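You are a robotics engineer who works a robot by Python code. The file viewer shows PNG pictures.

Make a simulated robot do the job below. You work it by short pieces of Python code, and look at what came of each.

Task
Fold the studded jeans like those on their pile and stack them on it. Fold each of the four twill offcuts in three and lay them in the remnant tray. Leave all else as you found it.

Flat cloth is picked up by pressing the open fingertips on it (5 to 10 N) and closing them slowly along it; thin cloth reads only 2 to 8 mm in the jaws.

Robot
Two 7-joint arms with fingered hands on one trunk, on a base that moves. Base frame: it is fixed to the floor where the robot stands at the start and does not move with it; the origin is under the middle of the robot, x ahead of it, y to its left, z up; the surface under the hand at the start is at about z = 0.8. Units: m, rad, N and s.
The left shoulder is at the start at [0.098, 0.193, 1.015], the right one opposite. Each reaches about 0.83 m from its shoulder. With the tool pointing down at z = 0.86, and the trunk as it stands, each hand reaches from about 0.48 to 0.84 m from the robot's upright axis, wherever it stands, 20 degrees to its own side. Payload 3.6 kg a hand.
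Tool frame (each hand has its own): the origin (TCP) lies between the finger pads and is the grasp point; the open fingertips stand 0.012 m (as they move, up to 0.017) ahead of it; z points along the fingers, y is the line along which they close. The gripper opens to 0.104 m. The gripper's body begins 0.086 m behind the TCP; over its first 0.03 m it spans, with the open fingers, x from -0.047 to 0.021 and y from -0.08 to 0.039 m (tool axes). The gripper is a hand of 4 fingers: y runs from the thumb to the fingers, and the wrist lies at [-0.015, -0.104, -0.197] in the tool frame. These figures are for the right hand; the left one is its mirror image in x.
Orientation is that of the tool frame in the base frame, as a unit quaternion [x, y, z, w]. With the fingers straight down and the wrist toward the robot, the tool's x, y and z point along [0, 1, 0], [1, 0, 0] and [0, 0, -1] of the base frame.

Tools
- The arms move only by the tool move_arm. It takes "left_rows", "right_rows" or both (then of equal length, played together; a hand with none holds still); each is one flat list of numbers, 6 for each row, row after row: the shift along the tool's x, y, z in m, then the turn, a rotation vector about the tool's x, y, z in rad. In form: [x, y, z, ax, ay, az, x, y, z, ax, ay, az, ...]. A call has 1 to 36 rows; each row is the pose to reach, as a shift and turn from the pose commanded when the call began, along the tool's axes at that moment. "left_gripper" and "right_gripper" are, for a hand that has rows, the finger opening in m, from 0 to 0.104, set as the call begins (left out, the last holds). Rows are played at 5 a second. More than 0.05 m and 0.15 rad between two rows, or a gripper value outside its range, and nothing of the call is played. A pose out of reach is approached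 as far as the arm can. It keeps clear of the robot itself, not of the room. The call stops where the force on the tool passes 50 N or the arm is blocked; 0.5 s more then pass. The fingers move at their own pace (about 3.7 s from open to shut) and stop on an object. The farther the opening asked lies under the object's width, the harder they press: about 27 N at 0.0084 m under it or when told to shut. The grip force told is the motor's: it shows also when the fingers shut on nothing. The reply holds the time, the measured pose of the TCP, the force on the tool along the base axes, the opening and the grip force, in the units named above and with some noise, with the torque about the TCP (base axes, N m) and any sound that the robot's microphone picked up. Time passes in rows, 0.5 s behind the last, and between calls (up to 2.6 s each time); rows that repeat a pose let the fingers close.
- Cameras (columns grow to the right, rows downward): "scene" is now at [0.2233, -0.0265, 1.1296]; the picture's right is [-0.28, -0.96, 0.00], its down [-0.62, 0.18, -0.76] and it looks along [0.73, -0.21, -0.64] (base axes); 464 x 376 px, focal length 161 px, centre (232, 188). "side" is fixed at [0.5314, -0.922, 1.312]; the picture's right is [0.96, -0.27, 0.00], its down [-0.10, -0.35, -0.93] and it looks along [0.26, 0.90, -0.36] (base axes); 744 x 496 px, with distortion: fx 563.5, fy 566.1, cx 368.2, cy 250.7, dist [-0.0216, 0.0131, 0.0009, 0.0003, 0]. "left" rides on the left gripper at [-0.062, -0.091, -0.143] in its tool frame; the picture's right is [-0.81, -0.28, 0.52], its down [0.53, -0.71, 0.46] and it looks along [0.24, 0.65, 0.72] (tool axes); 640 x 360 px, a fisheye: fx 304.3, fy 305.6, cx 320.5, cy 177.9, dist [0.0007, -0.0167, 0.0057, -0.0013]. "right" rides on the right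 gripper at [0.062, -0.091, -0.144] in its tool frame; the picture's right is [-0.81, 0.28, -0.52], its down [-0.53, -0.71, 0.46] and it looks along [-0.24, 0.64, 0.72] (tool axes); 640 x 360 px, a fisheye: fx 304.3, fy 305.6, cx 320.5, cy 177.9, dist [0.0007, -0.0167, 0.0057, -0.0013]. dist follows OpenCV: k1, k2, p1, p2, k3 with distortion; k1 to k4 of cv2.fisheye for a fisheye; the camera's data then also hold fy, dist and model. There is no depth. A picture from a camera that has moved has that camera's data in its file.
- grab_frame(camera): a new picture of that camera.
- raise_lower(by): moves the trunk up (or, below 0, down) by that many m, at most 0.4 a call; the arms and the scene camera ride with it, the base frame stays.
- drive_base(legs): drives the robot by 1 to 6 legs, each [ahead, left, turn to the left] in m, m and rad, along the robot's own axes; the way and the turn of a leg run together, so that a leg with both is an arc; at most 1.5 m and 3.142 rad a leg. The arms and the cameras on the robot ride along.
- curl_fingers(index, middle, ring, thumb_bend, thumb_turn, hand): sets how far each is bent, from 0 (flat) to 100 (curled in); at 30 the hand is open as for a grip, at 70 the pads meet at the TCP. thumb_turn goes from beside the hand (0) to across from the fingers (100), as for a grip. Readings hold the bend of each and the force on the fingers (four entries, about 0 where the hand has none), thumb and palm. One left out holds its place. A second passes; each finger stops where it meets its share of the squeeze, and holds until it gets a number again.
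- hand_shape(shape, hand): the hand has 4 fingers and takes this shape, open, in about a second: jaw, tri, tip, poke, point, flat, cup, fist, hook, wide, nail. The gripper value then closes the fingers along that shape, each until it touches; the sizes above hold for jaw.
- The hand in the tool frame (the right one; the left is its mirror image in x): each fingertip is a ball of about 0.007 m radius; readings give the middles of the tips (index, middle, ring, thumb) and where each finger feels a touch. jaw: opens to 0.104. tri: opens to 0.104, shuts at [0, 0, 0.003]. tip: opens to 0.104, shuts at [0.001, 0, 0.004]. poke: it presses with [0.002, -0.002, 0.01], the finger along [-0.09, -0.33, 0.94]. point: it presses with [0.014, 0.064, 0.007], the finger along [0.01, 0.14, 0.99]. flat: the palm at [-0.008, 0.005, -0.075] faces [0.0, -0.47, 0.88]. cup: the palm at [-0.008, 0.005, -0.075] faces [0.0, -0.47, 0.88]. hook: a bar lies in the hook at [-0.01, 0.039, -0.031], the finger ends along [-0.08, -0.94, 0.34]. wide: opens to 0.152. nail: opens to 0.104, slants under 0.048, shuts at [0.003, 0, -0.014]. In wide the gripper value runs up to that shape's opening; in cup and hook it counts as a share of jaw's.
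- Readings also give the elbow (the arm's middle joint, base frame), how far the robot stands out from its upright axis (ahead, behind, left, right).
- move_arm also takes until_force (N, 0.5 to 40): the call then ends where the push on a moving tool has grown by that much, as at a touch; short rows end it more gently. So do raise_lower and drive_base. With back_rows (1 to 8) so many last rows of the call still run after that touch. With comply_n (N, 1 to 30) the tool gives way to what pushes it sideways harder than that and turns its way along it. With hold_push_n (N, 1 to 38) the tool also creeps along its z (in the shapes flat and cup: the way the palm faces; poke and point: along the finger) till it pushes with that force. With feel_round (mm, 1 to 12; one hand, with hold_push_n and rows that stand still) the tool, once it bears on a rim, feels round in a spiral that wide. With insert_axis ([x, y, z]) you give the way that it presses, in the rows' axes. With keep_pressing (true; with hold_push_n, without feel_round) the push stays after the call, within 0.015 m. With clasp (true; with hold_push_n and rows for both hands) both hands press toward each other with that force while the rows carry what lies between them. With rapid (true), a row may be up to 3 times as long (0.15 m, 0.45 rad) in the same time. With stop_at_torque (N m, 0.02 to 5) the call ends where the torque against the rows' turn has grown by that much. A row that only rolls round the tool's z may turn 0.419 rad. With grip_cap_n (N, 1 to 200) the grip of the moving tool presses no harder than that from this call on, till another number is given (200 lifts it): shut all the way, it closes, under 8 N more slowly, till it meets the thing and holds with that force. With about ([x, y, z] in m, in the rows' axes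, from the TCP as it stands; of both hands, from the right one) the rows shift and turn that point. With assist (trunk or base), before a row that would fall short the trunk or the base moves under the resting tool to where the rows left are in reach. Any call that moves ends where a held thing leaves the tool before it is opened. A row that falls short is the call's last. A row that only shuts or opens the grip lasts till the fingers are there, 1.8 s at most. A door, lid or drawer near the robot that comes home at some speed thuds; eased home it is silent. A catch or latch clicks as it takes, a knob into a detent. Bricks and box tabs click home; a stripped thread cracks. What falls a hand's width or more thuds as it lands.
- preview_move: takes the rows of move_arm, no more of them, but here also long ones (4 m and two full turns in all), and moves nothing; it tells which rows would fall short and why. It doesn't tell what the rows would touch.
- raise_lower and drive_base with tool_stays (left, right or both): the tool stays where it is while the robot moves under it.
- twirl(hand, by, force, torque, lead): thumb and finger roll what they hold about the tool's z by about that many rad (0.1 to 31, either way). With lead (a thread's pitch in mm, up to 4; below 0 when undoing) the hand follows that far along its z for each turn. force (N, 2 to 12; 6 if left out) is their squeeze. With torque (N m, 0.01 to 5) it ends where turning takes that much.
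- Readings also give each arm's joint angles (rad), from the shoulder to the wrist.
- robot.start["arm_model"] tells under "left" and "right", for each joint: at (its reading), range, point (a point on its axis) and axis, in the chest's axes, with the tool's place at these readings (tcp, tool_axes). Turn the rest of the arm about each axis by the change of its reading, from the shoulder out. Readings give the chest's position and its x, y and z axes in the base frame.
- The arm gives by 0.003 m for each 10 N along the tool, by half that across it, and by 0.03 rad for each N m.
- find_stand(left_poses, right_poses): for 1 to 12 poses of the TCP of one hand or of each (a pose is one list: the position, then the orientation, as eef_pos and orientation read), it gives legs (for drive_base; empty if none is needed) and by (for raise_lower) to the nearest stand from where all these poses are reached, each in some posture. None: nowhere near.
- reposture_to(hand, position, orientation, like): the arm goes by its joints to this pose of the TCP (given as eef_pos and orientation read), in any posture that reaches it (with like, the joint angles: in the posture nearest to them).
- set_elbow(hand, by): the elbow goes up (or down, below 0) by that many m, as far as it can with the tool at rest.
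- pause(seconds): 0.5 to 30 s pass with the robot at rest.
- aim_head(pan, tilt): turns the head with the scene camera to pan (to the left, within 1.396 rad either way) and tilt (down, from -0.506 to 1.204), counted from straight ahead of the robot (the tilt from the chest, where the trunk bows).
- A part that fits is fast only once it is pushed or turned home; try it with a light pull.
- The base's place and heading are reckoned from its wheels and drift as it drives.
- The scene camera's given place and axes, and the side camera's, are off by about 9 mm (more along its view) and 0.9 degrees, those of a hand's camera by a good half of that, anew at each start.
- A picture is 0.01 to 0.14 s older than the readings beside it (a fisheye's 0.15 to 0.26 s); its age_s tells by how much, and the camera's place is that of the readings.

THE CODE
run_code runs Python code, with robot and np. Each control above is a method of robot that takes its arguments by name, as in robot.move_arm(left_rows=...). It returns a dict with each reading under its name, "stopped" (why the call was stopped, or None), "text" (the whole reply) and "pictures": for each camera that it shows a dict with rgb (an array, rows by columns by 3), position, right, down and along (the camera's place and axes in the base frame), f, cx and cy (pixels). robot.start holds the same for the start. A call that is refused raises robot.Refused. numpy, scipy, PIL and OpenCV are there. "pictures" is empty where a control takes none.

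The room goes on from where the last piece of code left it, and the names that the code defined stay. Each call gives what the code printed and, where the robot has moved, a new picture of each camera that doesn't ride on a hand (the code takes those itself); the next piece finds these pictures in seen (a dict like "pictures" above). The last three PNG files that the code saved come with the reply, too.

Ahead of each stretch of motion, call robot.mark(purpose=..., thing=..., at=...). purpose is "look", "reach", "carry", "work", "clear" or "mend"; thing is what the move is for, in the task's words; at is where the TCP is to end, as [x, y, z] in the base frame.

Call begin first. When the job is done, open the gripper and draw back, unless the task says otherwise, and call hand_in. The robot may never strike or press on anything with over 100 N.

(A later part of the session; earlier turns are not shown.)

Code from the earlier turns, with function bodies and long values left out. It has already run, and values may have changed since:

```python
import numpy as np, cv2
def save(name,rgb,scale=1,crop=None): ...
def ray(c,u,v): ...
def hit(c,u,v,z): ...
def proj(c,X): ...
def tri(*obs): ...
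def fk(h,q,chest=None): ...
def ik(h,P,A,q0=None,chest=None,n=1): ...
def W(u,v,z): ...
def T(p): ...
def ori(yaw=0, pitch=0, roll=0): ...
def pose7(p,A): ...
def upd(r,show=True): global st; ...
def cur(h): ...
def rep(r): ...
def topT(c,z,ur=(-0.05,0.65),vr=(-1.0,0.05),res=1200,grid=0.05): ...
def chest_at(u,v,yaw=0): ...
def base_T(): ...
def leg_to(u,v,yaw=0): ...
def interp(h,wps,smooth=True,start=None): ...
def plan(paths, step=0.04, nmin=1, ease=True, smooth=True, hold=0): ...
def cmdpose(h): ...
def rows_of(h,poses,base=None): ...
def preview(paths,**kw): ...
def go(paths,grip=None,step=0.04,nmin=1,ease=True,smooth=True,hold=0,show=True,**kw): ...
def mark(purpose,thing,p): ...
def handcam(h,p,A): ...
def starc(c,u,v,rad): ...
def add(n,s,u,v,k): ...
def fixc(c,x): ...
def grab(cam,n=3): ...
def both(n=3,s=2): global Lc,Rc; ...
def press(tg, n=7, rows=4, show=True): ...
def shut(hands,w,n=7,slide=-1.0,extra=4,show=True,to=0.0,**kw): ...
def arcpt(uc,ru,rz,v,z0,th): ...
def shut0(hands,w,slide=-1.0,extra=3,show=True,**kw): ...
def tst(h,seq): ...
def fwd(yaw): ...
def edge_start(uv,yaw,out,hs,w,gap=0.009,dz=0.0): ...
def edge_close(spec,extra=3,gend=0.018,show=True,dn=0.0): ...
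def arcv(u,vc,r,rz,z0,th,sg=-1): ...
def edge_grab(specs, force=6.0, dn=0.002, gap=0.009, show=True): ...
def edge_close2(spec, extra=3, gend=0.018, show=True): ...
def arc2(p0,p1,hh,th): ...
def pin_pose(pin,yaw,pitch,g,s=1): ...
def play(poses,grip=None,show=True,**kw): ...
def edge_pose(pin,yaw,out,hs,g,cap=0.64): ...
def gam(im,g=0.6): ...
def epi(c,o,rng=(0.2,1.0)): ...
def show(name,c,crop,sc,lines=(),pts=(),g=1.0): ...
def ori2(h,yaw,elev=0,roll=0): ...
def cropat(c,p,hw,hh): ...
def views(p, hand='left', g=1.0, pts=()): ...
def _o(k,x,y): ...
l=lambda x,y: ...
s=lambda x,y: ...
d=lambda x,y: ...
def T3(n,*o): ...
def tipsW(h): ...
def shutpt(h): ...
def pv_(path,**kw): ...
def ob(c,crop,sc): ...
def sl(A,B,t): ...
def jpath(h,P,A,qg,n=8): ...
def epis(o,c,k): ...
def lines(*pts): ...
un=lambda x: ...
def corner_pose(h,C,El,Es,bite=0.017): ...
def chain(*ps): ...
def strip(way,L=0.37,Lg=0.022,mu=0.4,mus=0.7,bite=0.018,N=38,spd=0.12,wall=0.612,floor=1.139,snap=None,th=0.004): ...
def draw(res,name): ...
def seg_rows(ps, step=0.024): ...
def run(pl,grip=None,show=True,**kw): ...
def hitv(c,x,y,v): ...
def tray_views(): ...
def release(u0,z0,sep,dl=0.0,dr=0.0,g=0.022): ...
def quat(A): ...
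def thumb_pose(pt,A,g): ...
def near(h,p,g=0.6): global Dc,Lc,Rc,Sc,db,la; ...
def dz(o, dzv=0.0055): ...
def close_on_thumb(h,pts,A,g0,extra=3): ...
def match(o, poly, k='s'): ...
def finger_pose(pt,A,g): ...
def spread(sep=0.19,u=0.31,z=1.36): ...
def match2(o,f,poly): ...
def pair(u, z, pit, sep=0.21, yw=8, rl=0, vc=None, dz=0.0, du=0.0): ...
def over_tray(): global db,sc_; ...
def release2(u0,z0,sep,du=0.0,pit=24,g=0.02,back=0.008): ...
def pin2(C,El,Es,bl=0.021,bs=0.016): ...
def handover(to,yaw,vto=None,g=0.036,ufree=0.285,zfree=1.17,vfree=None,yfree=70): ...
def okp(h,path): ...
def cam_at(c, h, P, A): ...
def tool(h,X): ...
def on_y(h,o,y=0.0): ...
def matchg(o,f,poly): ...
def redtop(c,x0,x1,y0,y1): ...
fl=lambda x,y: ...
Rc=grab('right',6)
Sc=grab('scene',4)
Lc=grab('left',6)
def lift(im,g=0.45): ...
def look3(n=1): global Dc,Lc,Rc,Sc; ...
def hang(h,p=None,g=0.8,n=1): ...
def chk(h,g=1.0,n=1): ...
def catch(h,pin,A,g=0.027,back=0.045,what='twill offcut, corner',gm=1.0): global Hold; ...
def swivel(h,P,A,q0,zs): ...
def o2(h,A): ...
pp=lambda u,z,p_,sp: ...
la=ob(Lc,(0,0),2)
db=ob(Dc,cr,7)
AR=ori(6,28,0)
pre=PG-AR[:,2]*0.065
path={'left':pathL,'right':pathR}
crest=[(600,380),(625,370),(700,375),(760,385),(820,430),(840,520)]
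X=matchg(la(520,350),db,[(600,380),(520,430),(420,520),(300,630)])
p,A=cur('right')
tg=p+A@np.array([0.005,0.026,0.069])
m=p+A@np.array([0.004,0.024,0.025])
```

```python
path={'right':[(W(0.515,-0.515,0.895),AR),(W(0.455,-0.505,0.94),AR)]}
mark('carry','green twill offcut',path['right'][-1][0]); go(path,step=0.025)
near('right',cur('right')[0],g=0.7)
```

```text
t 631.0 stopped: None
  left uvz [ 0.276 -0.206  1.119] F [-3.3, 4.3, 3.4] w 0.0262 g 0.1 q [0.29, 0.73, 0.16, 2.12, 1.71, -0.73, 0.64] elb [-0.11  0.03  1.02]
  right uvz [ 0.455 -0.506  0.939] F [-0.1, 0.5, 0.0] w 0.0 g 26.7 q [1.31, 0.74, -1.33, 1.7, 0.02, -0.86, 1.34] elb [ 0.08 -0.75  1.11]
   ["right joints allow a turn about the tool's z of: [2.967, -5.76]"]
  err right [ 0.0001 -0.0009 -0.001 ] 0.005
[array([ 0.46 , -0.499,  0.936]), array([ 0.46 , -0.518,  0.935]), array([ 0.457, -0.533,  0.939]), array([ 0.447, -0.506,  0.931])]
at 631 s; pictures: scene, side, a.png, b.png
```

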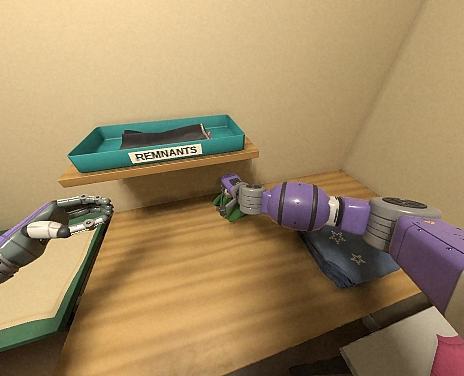

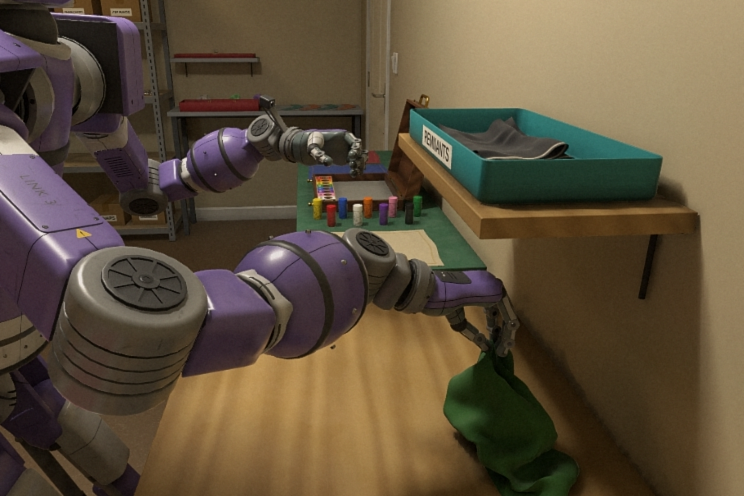

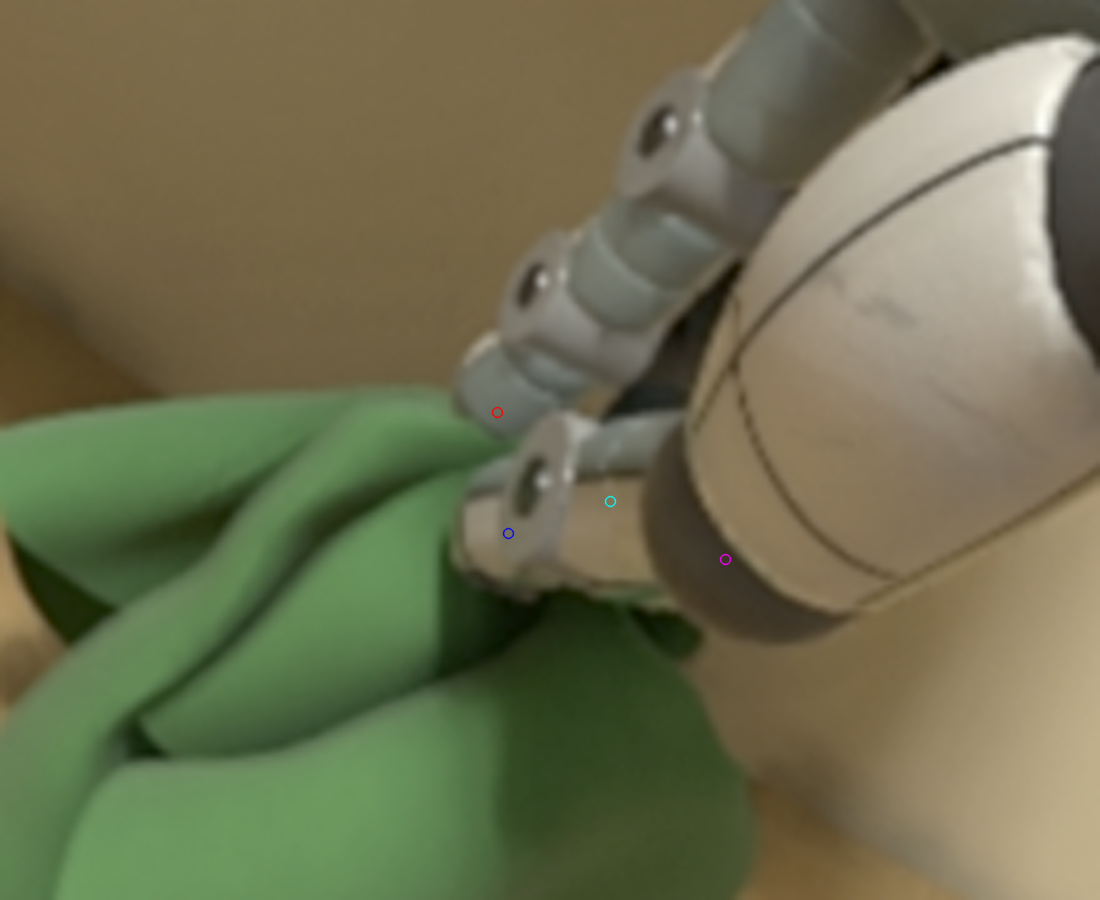

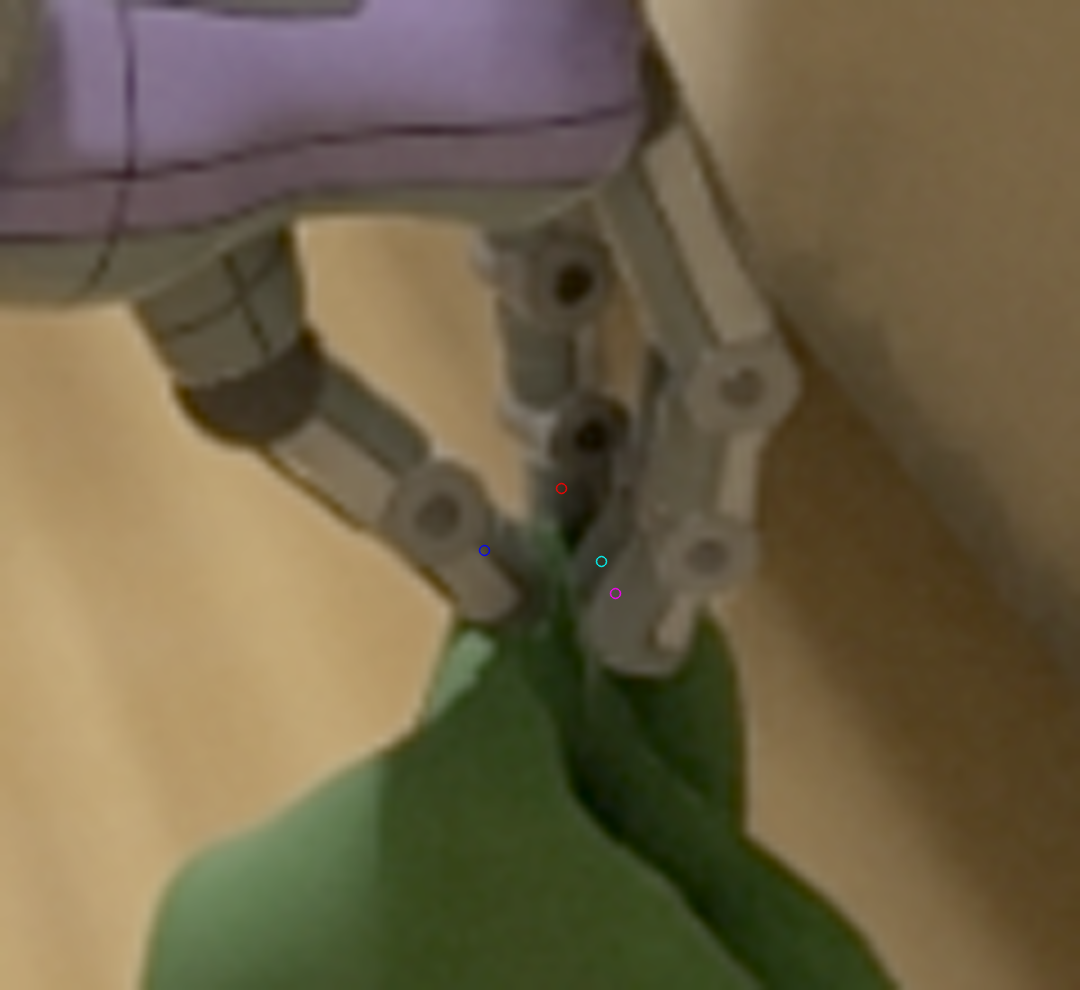

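```python
path={'right':[(W(0.375,-0.485,0.975),ori(8,28,0)),(W(0.312,-0.46,1.05),ori(12,28,2)),(W(0.295,-0.435,1.17),ori(18,28,4)),(W(0.295,-0.42,1.29),ori(24,28,6))]}
print(pv_(path,step=0.035))
mark('carry','green twill offcut',path['right'][-1][0]); go(path,step=0.035)
```

```text
(13, 'every row is in reach')
t 634.3 stopped: None
  left uvz [ 0.275 -0.205  1.119] F [-3.4, 4.2, 3.1] w 0.0262 g 0.0 q [0.29, 0.73, 0.16, 2.12, 1.72, -0.73, 0.64] elb [-0.11  0.03  1.02]
  right uvz [ 0.294 -0.419  1.29 ] F [0.1, 0.4, -0.2] w 0.0 g 27.3 q [1.92, 0.82, -0.93, 2.24, 1.09, -1.34, 0.99] elb [ 0.11 -0.77  1.27]
   ["right joints allow a turn about the tool's z of: [2.094, -3.665]"]
  err right [-0.0012  0.0013  0.0004] 0.007
at 634 s; pictures: scene, side
```

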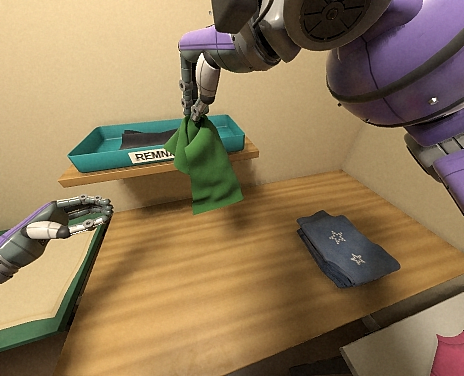

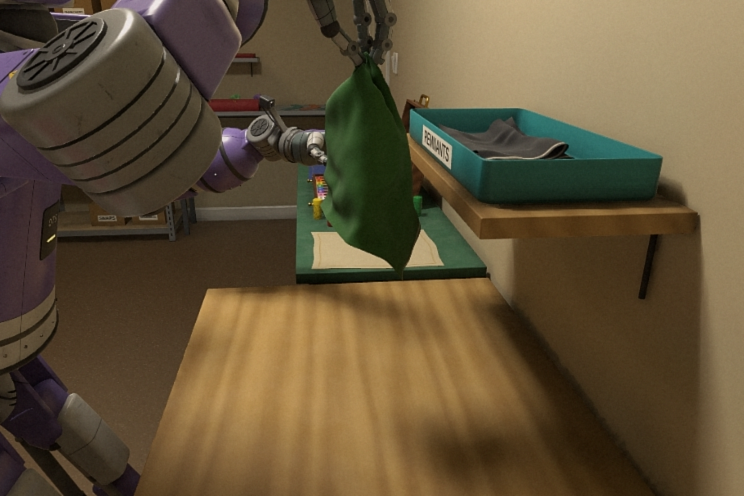

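```python
hang('right',p=cur('right')[0]-[0,0,0.15],g=0.7,n=3)
```

```text
at 637 s; pictures: a.png, b.png, c.png
```

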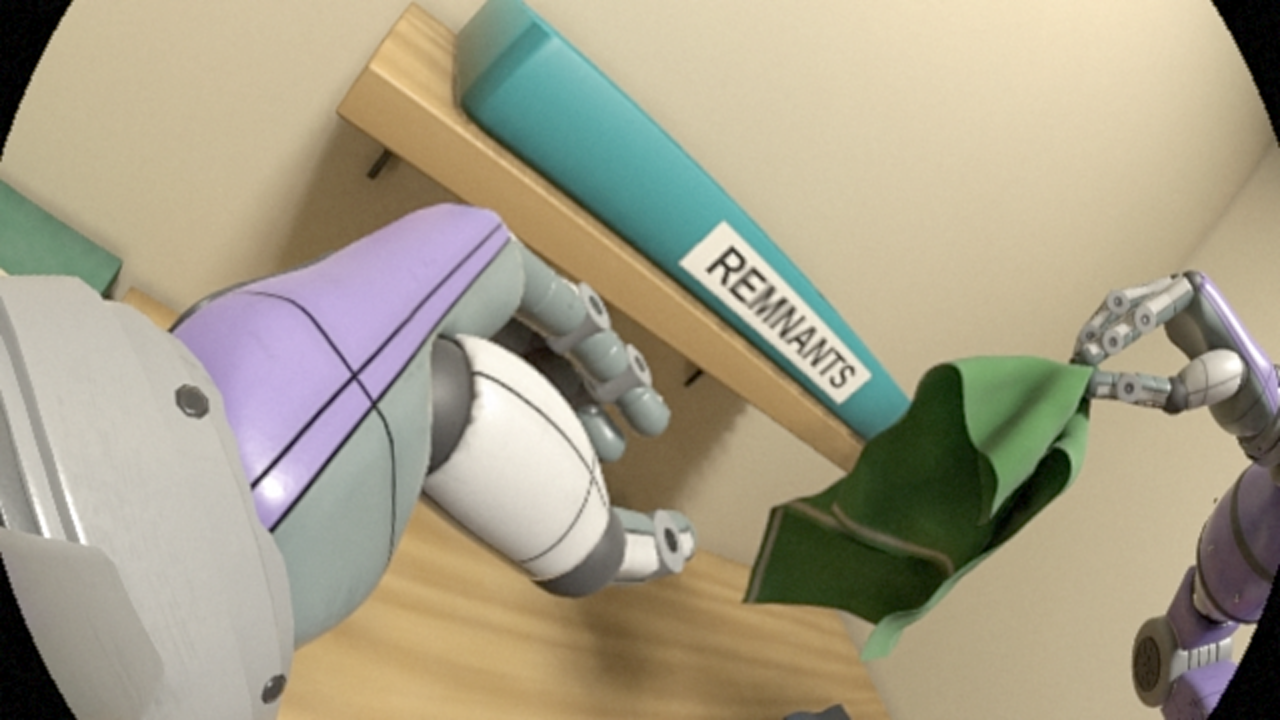

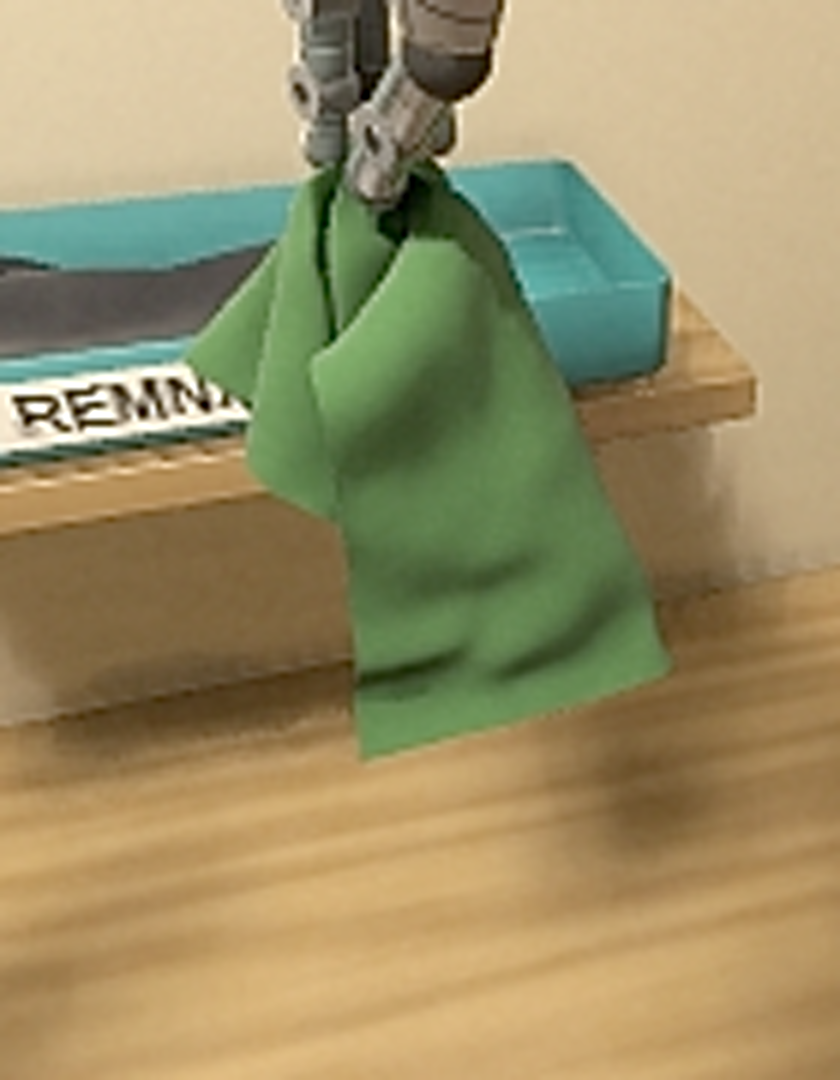

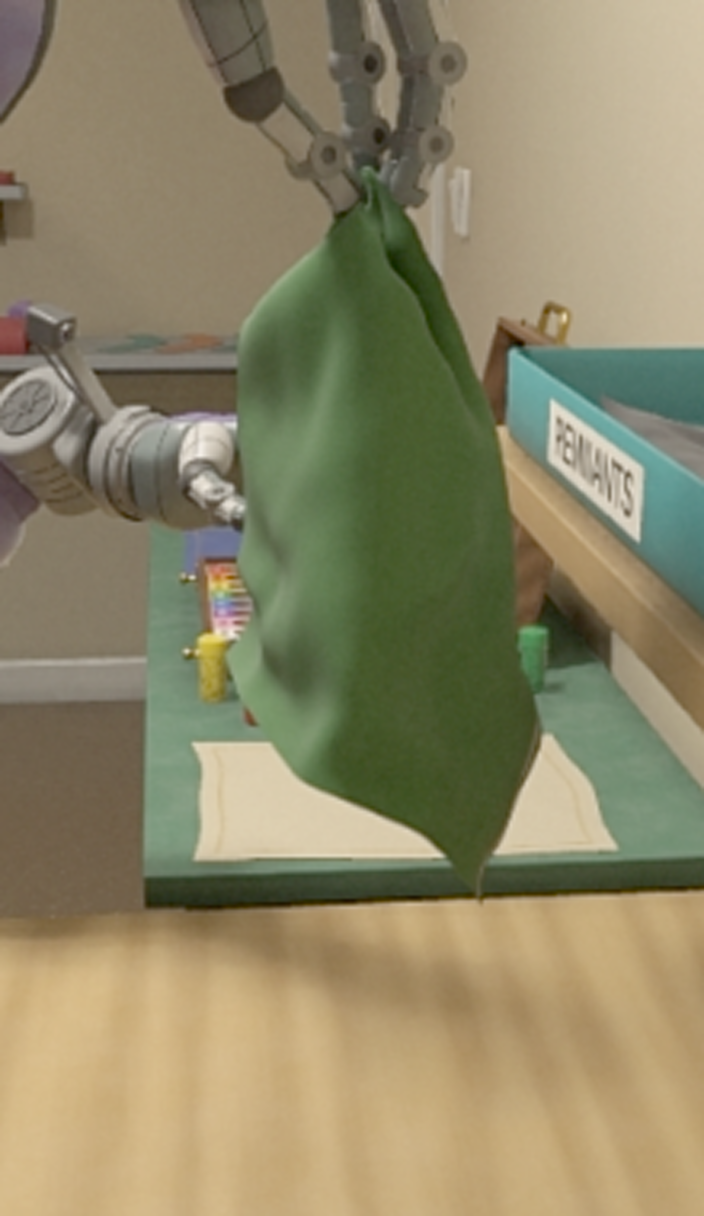

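```python
A_=T3('A',l(868,658),s(362,758)); T3('A',l(868,658),d(228,655))
B_=T3('B',l(745,602),d(481,900))
print('stripe')
for q in ((758,560),(772,510)): match(l(*q),[(481,900),(490,850),(515,790),(542,735),(520,660)],'d')
print('short from B')
for q in ((790,603),(830,608),(870,625)): match(l(*q),[(481,900),(450,862),(420,832),(360,805),(300,775),(250,710),(228,655)],'d')
print('short from A')
for q in ((450,735),(560,700),(672,668)): match(s(*q),[(481,900),(450,862),(420,832),(360,805),(300,775),(250,710),(228,655)],'d')
print('long from A')
for q in ((357,680),(345,540),(312,370)): match(s(*q),[(868,658),(880,625),(925,600),(965,565),(1020,535),(1070,482),(1060,445)],'l')
T3('D',l(985,522),s(248,470)); T3('fold',l(955,362),s(187,362))
cr=(350,160,560,350); show('a.png',Lc,cr,5.5,g=0.5); la=ob(Lc,cr,5.5); save('b.png',gam(Rc['rgb'],0.7),2)
```

```text
A [ 0.233 -0.382  1.098] [0.0005, 0.0005]
A [ 0.24  -0.4    1.094] [0.0029, 0.0029]
B [ 0.339 -0.468  1.008] [0.0013, 0.0013]
stripe
[ 0.352 -0.451  1.038] 0.0001 [504. 816.]
[ 0.369 -0.435  1.07 ] 0.0 [540. 727.]
short from B
[ 0.321 -0.479  1.035] 0.0 [440. 852.]
[ 0.307 -0.499  1.054] 0.0 [413. 829.]
[ 0.282 -0.51   1.071] 0.0 [350. 800.]
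short from A
[ 0.294 -0.417  1.033] 0.0 [356. 803.]
[ 0.277 -0.465  1.059] 0.0 [325. 788.]
[ 0.263 -0.51   1.081] 0.0012 [300. 775.]
long from A
[ 0.244 -0.386  1.124] 0.0 [903. 612.]
[ 0.243 -0.392  1.185] 0.0 [1004.  544.]
[ 0.258 -0.392  1.235] 0.0 [1063.  456.]
D [ 0.258 -0.368  1.194] [0.0111, 0.0111]
fold [ 0.318 -0.35   1.218] [0.002, 0.002]
at 637 s; pictures: a.png, b.png
```

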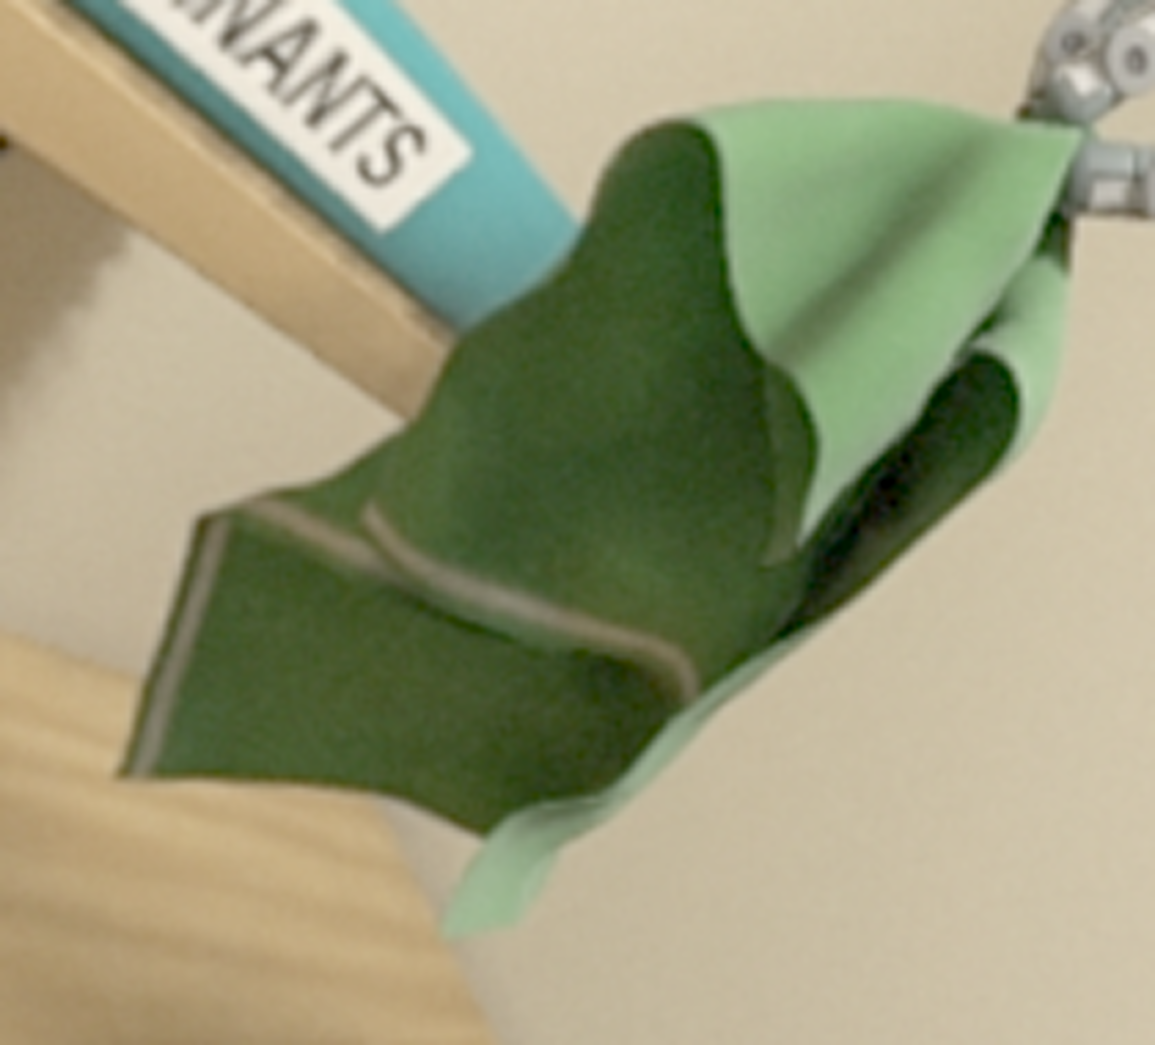

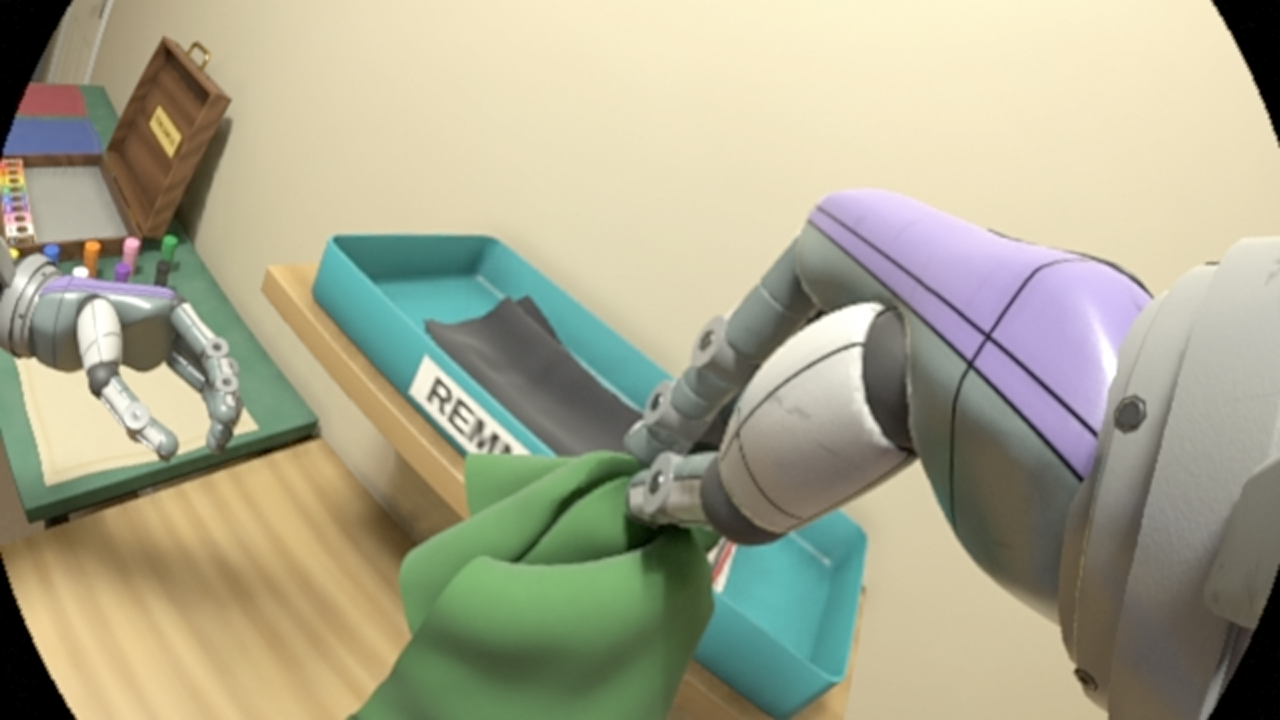

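```python
for u in (0.30,0.31,0.32):
    path={'right':[(W(u,-0.43,1.315),ori(92,28,8))]}; n,t=pv_(path,step=0.03); print(u,n,t)
    if 'every row' in t: break
mark('work','green twill offcut, turn a corner to the left hand',path['right'][-1][0]); go(path,step=0.03,nmin=11)
```

```text
0.3 14 every row is in reach
t 640.5 stopped: None
  left uvz [ 0.275 -0.205  1.119] F [-3.6, 4.1, 3.2] w 0.0262 g 0.0 q [0.29, 0.73, 0.16, 2.12, 1.72, -0.73, 0.64] elb [-0.11  0.03  1.02]
  right uvz [ 0.3   -0.43   1.315] F [0.2, -0.1, -0.7] w 0.0 g 26.7 q [1.85, 0.55, -0.72, 1.31, 2.18, -1.58, -0.59] elb [ 0.15 -0.71  1.25]
   ["right joints allow a turn about the tool's z of: [3.316, -0.698]"]
  err right [-0.0004 -0.0003 -0.0003] 0.01
at 640 s; pictures: scene, side
```

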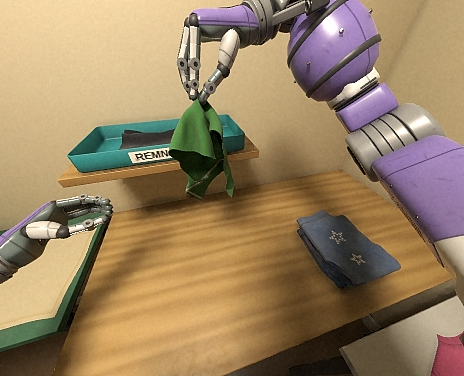

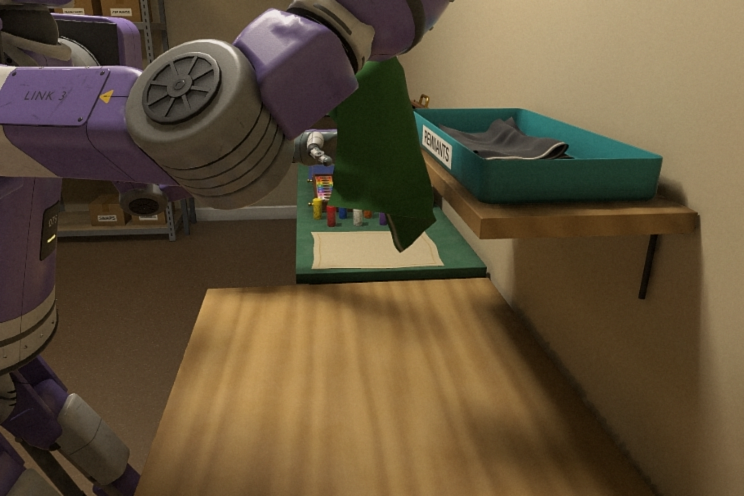

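```python
hang('right',p=cur('right')[0]-[0,0,0.17],g=0.6,n=3)
```

```text
at 642 s; pictures: a.png, b.png, c.png
```

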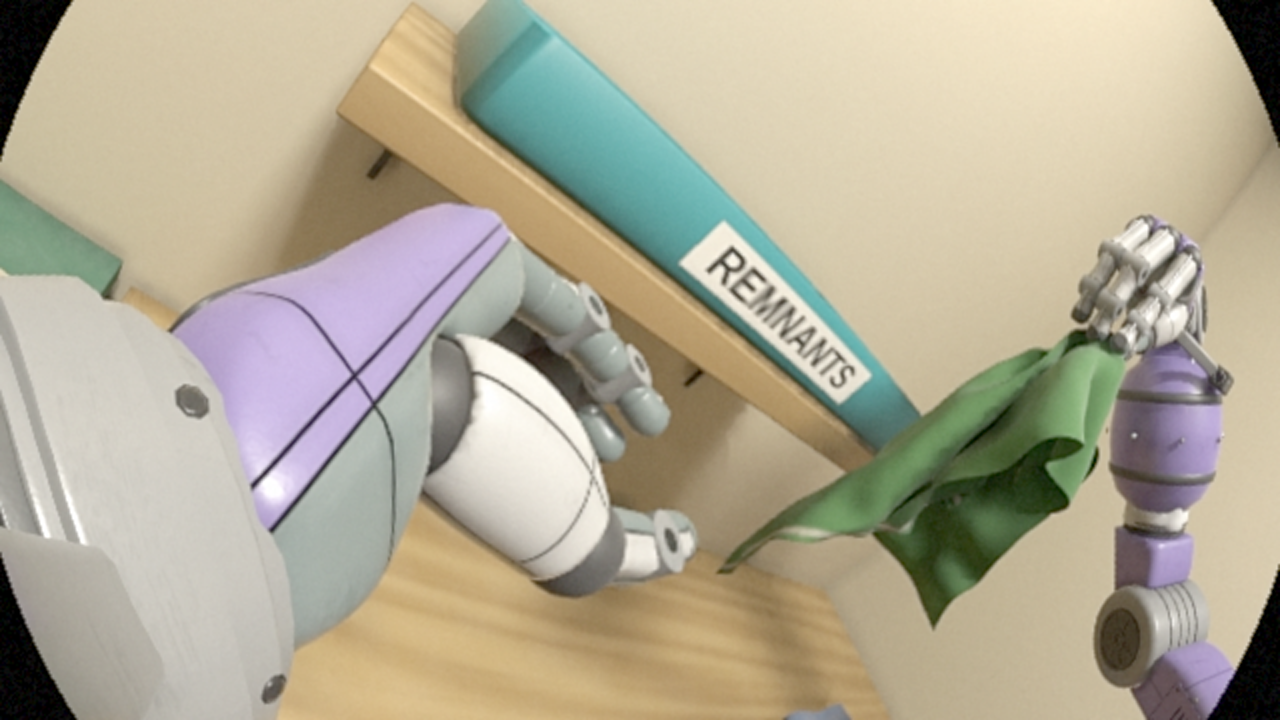

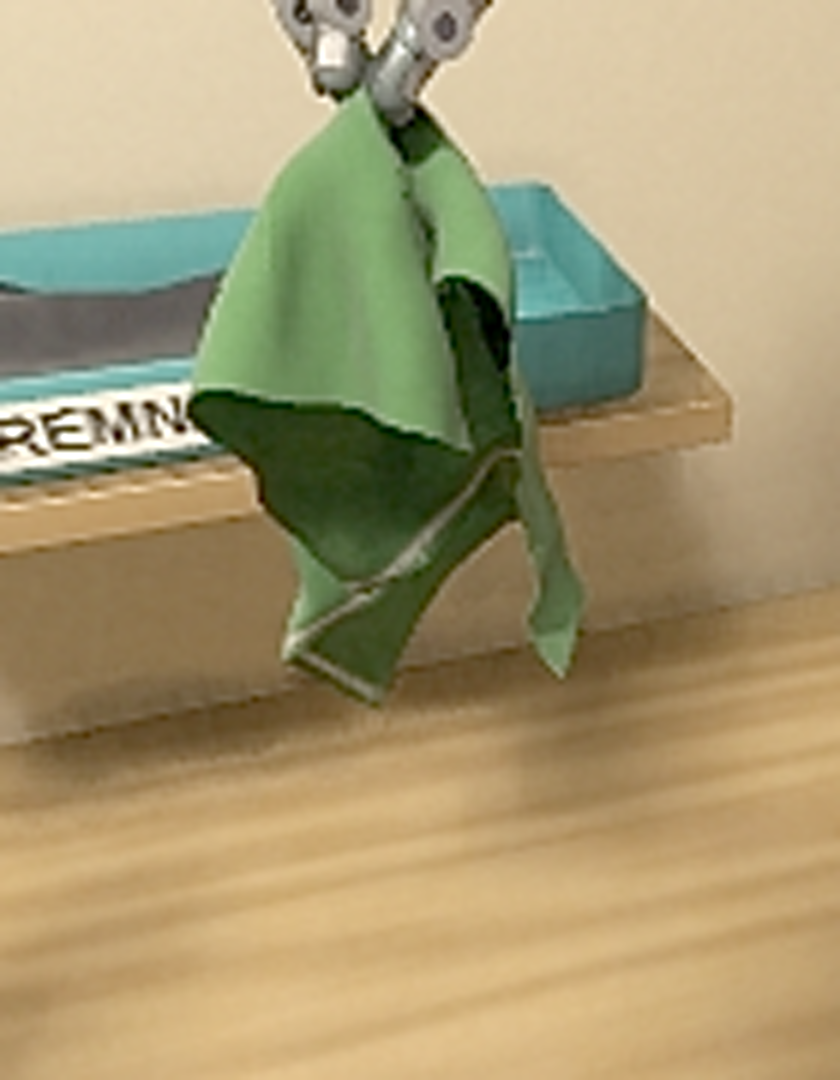

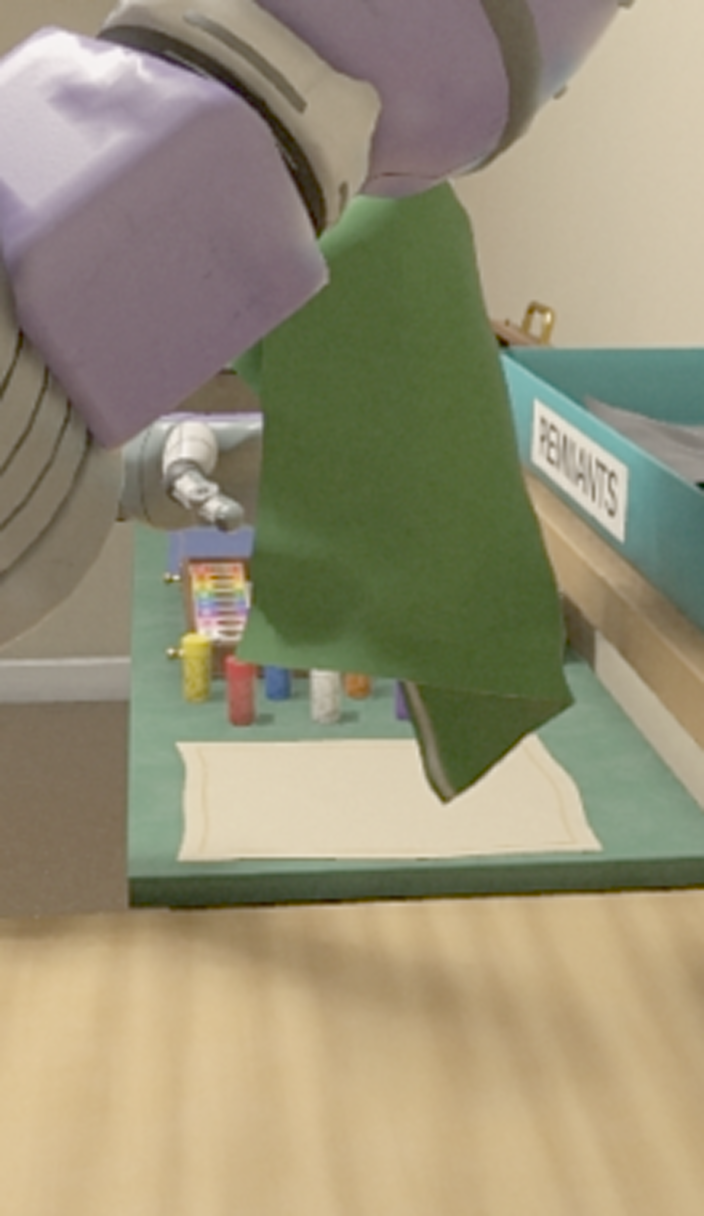

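```python
cr=(390,180,560,320); show('a.png',Lc,cr,7,g=0.55); la=ob(Lc,cr,7)
X=W(0.30,-0.42,1.16); cr=cropat(Sc,X,38,38); show('b.png',Sc,cr,13,g=0.6,lines=[epi(Sc,l(875,530),(0.1,0.6)),epi(Sc,l(915,525),(0.1,0.6))]); s3=ob(Sc,cr,13)
save('c.png',gam(Rc['rgb'],0.7),2)
```

```text
at 642 s; pictures: a.png, b.png, c.png
```

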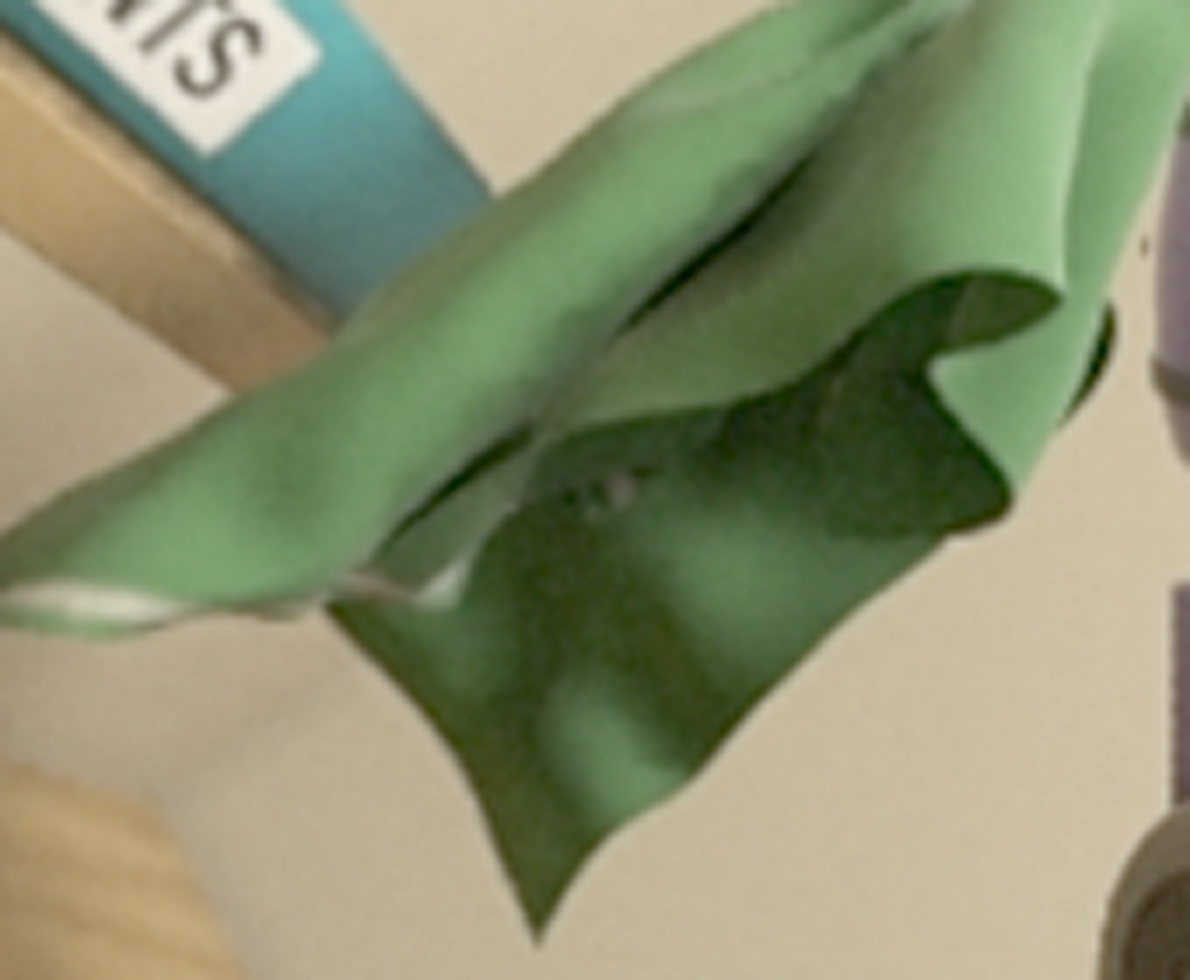

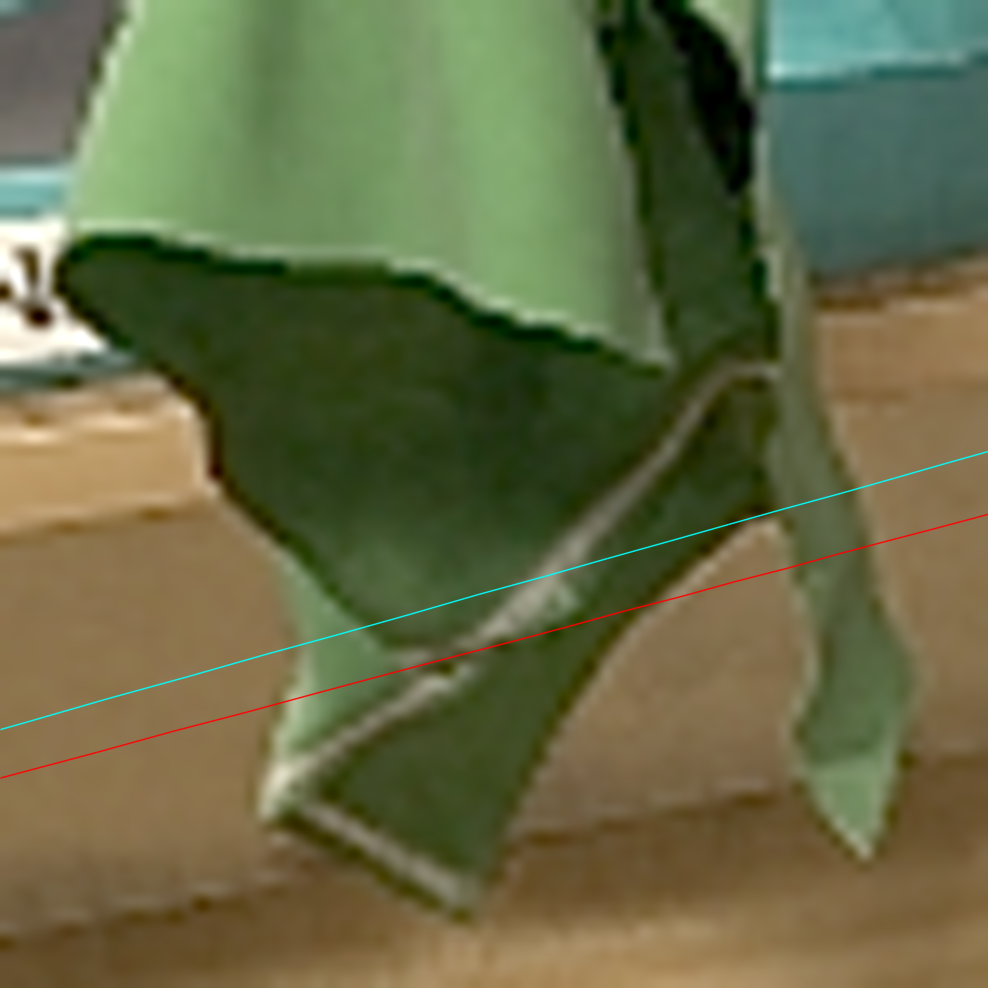

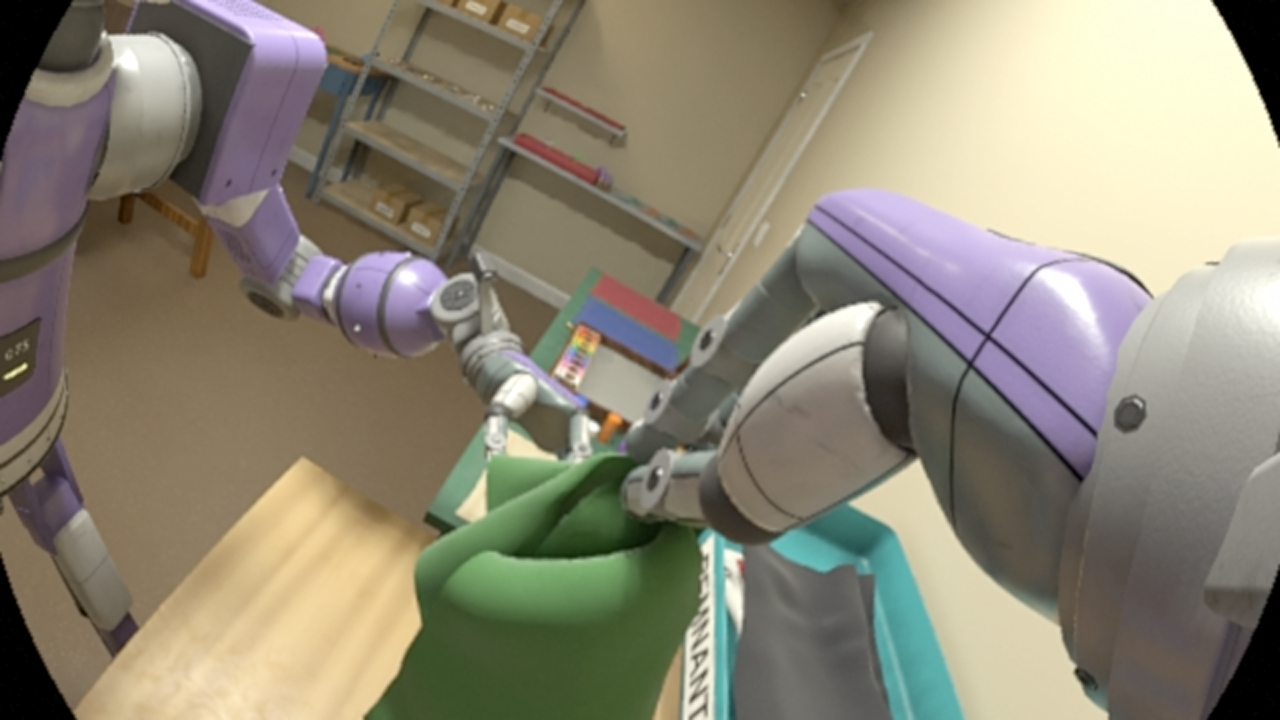

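```python
print('short edge of C')
for q in ((65,265),(200,400),(215,480),(300,570),(380,640)): matchg(s3(*q),la,[(1060,295),(1000,270),(930,285),(800,380),(720,408),(560,435),(500,460),(400,535),(350,575),(325,600)])
print('long edge of C')
for q in ((450,660),(500,640),(570,600),(650,470),(730,375)): matchg(s3(*q),la,[(325,600),(360,585),(420,605),(450,600),(500,520),(560,490),(630,490)])
B_=T3('B',l(720,572),s3(470,915)); T3('B',s3(470,915),d(447,802))
print('stripe of B')
for q in ((380,870),(265,820),(350,740),(440,690)): matchg(s3(*q),l,[(720,572),(745,548),(775,535),(810,540),(850,535),(875,528)])
print('short of B')
for q in ((520,800),(600,660),(740,530)): matchg(s3(*q),d,[(447,802),(500,760),(572,705)])
T3('A',s3(868,858),l(934,628)); T3('D',s3(668,365),la(1010,500))
```

```text
short edge of C
[ 0.259 -0.366  1.235] 0.0 [977. 275.]
[ 0.269 -0.377  1.208] 0.0 [795. 382.]
[ 0.278 -0.376  1.188] 0.0 [655. 419.]
[ 0.292 -0.384  1.16 ] 0.0 [469. 483.]
[ 0.296 -0.395  1.14 ] 0.0 [372. 557.]
long edge of C
[ 0.299 -0.406  1.131] 0.0 [342. 593.]
[ 0.303 -0.415  1.131] 0.0 [352. 589.]
[ 0.295 -0.428  1.143] 0.0001 [452. 597.]
[ 0.307 -0.446  1.159] 0.0 [523. 508.]
[ 0.303 -0.462  1.177] 0.0012 [630. 490.]
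B [ 0.335 -0.4    1.033] [0.0006, 0.0006]
B [ 0.343 -0.4    1.025] [0.0003, 0.0003]
stripe of B
[ 0.329 -0.384  1.057] 0.0 [739. 553.]
[ 0.316 -0.365  1.088] 0.0 [773. 536.]
[ 0.3   -0.386  1.116] 0.0 [842. 536.]
[ 0.303 -0.403  1.122] 0.0 [859. 532.]
short of B
[ 0.358 -0.416  1.045] 0.0001 [487. 771.]
[ 0.373 -0.44   1.069] 0.0001 [534. 734.]
[ 0.379 -0.476  1.093] 0.0004 [572. 705.]
A [ 0.244 -0.469  1.117] [0.0013, 0.0013]
D [ 0.245 -0.44   1.222] [0.0061, 0.0061]
at 642 s; pictures: none, as the robot has not moved
```

```python
A1=ori2('left',-72,24,0); P1=W(0.257,-0.325,1.15)
print(okp('left',[(P1,A1)]), okp('left',[(P1,A1),(W(0.27,-0.385,1.19),A1),(W(0.285,-0.41,1.155),A1)]))
mark('reach','green twill offcut, corner',P1); go({'left':[(P1,A1)]},grip={'left':0.022},step=0.03)
chk('left',0.6,3)
```

```text
ok ok
t 644.1 stopped: None
  left uvz [ 0.257 -0.325  1.15 ] F [-5.1, 5.3, 4.9] w 0.0218 g 0.1 q [0.18, 0.21, -0.17, 2.29, 1.22, -0.31, 0.92] elb [-0.15 -0.12  0.94]
  right uvz [ 0.299 -0.43   1.315] F [0.1, -0.2, -0.6] w 0.0 g 26.8 q [1.84, 0.55, -0.72, 1.31, 2.18, -1.58, -0.59] elb [ 0.15 -0.71  1.25]
   ["left joints allow a turn about the tool's z of: [0.0, -3.142]"]
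  err left [-0.0002  0.0003 -0.0003] 0.005
at 644 s; pictures: scene, side, a.png, b.png, c.png
```

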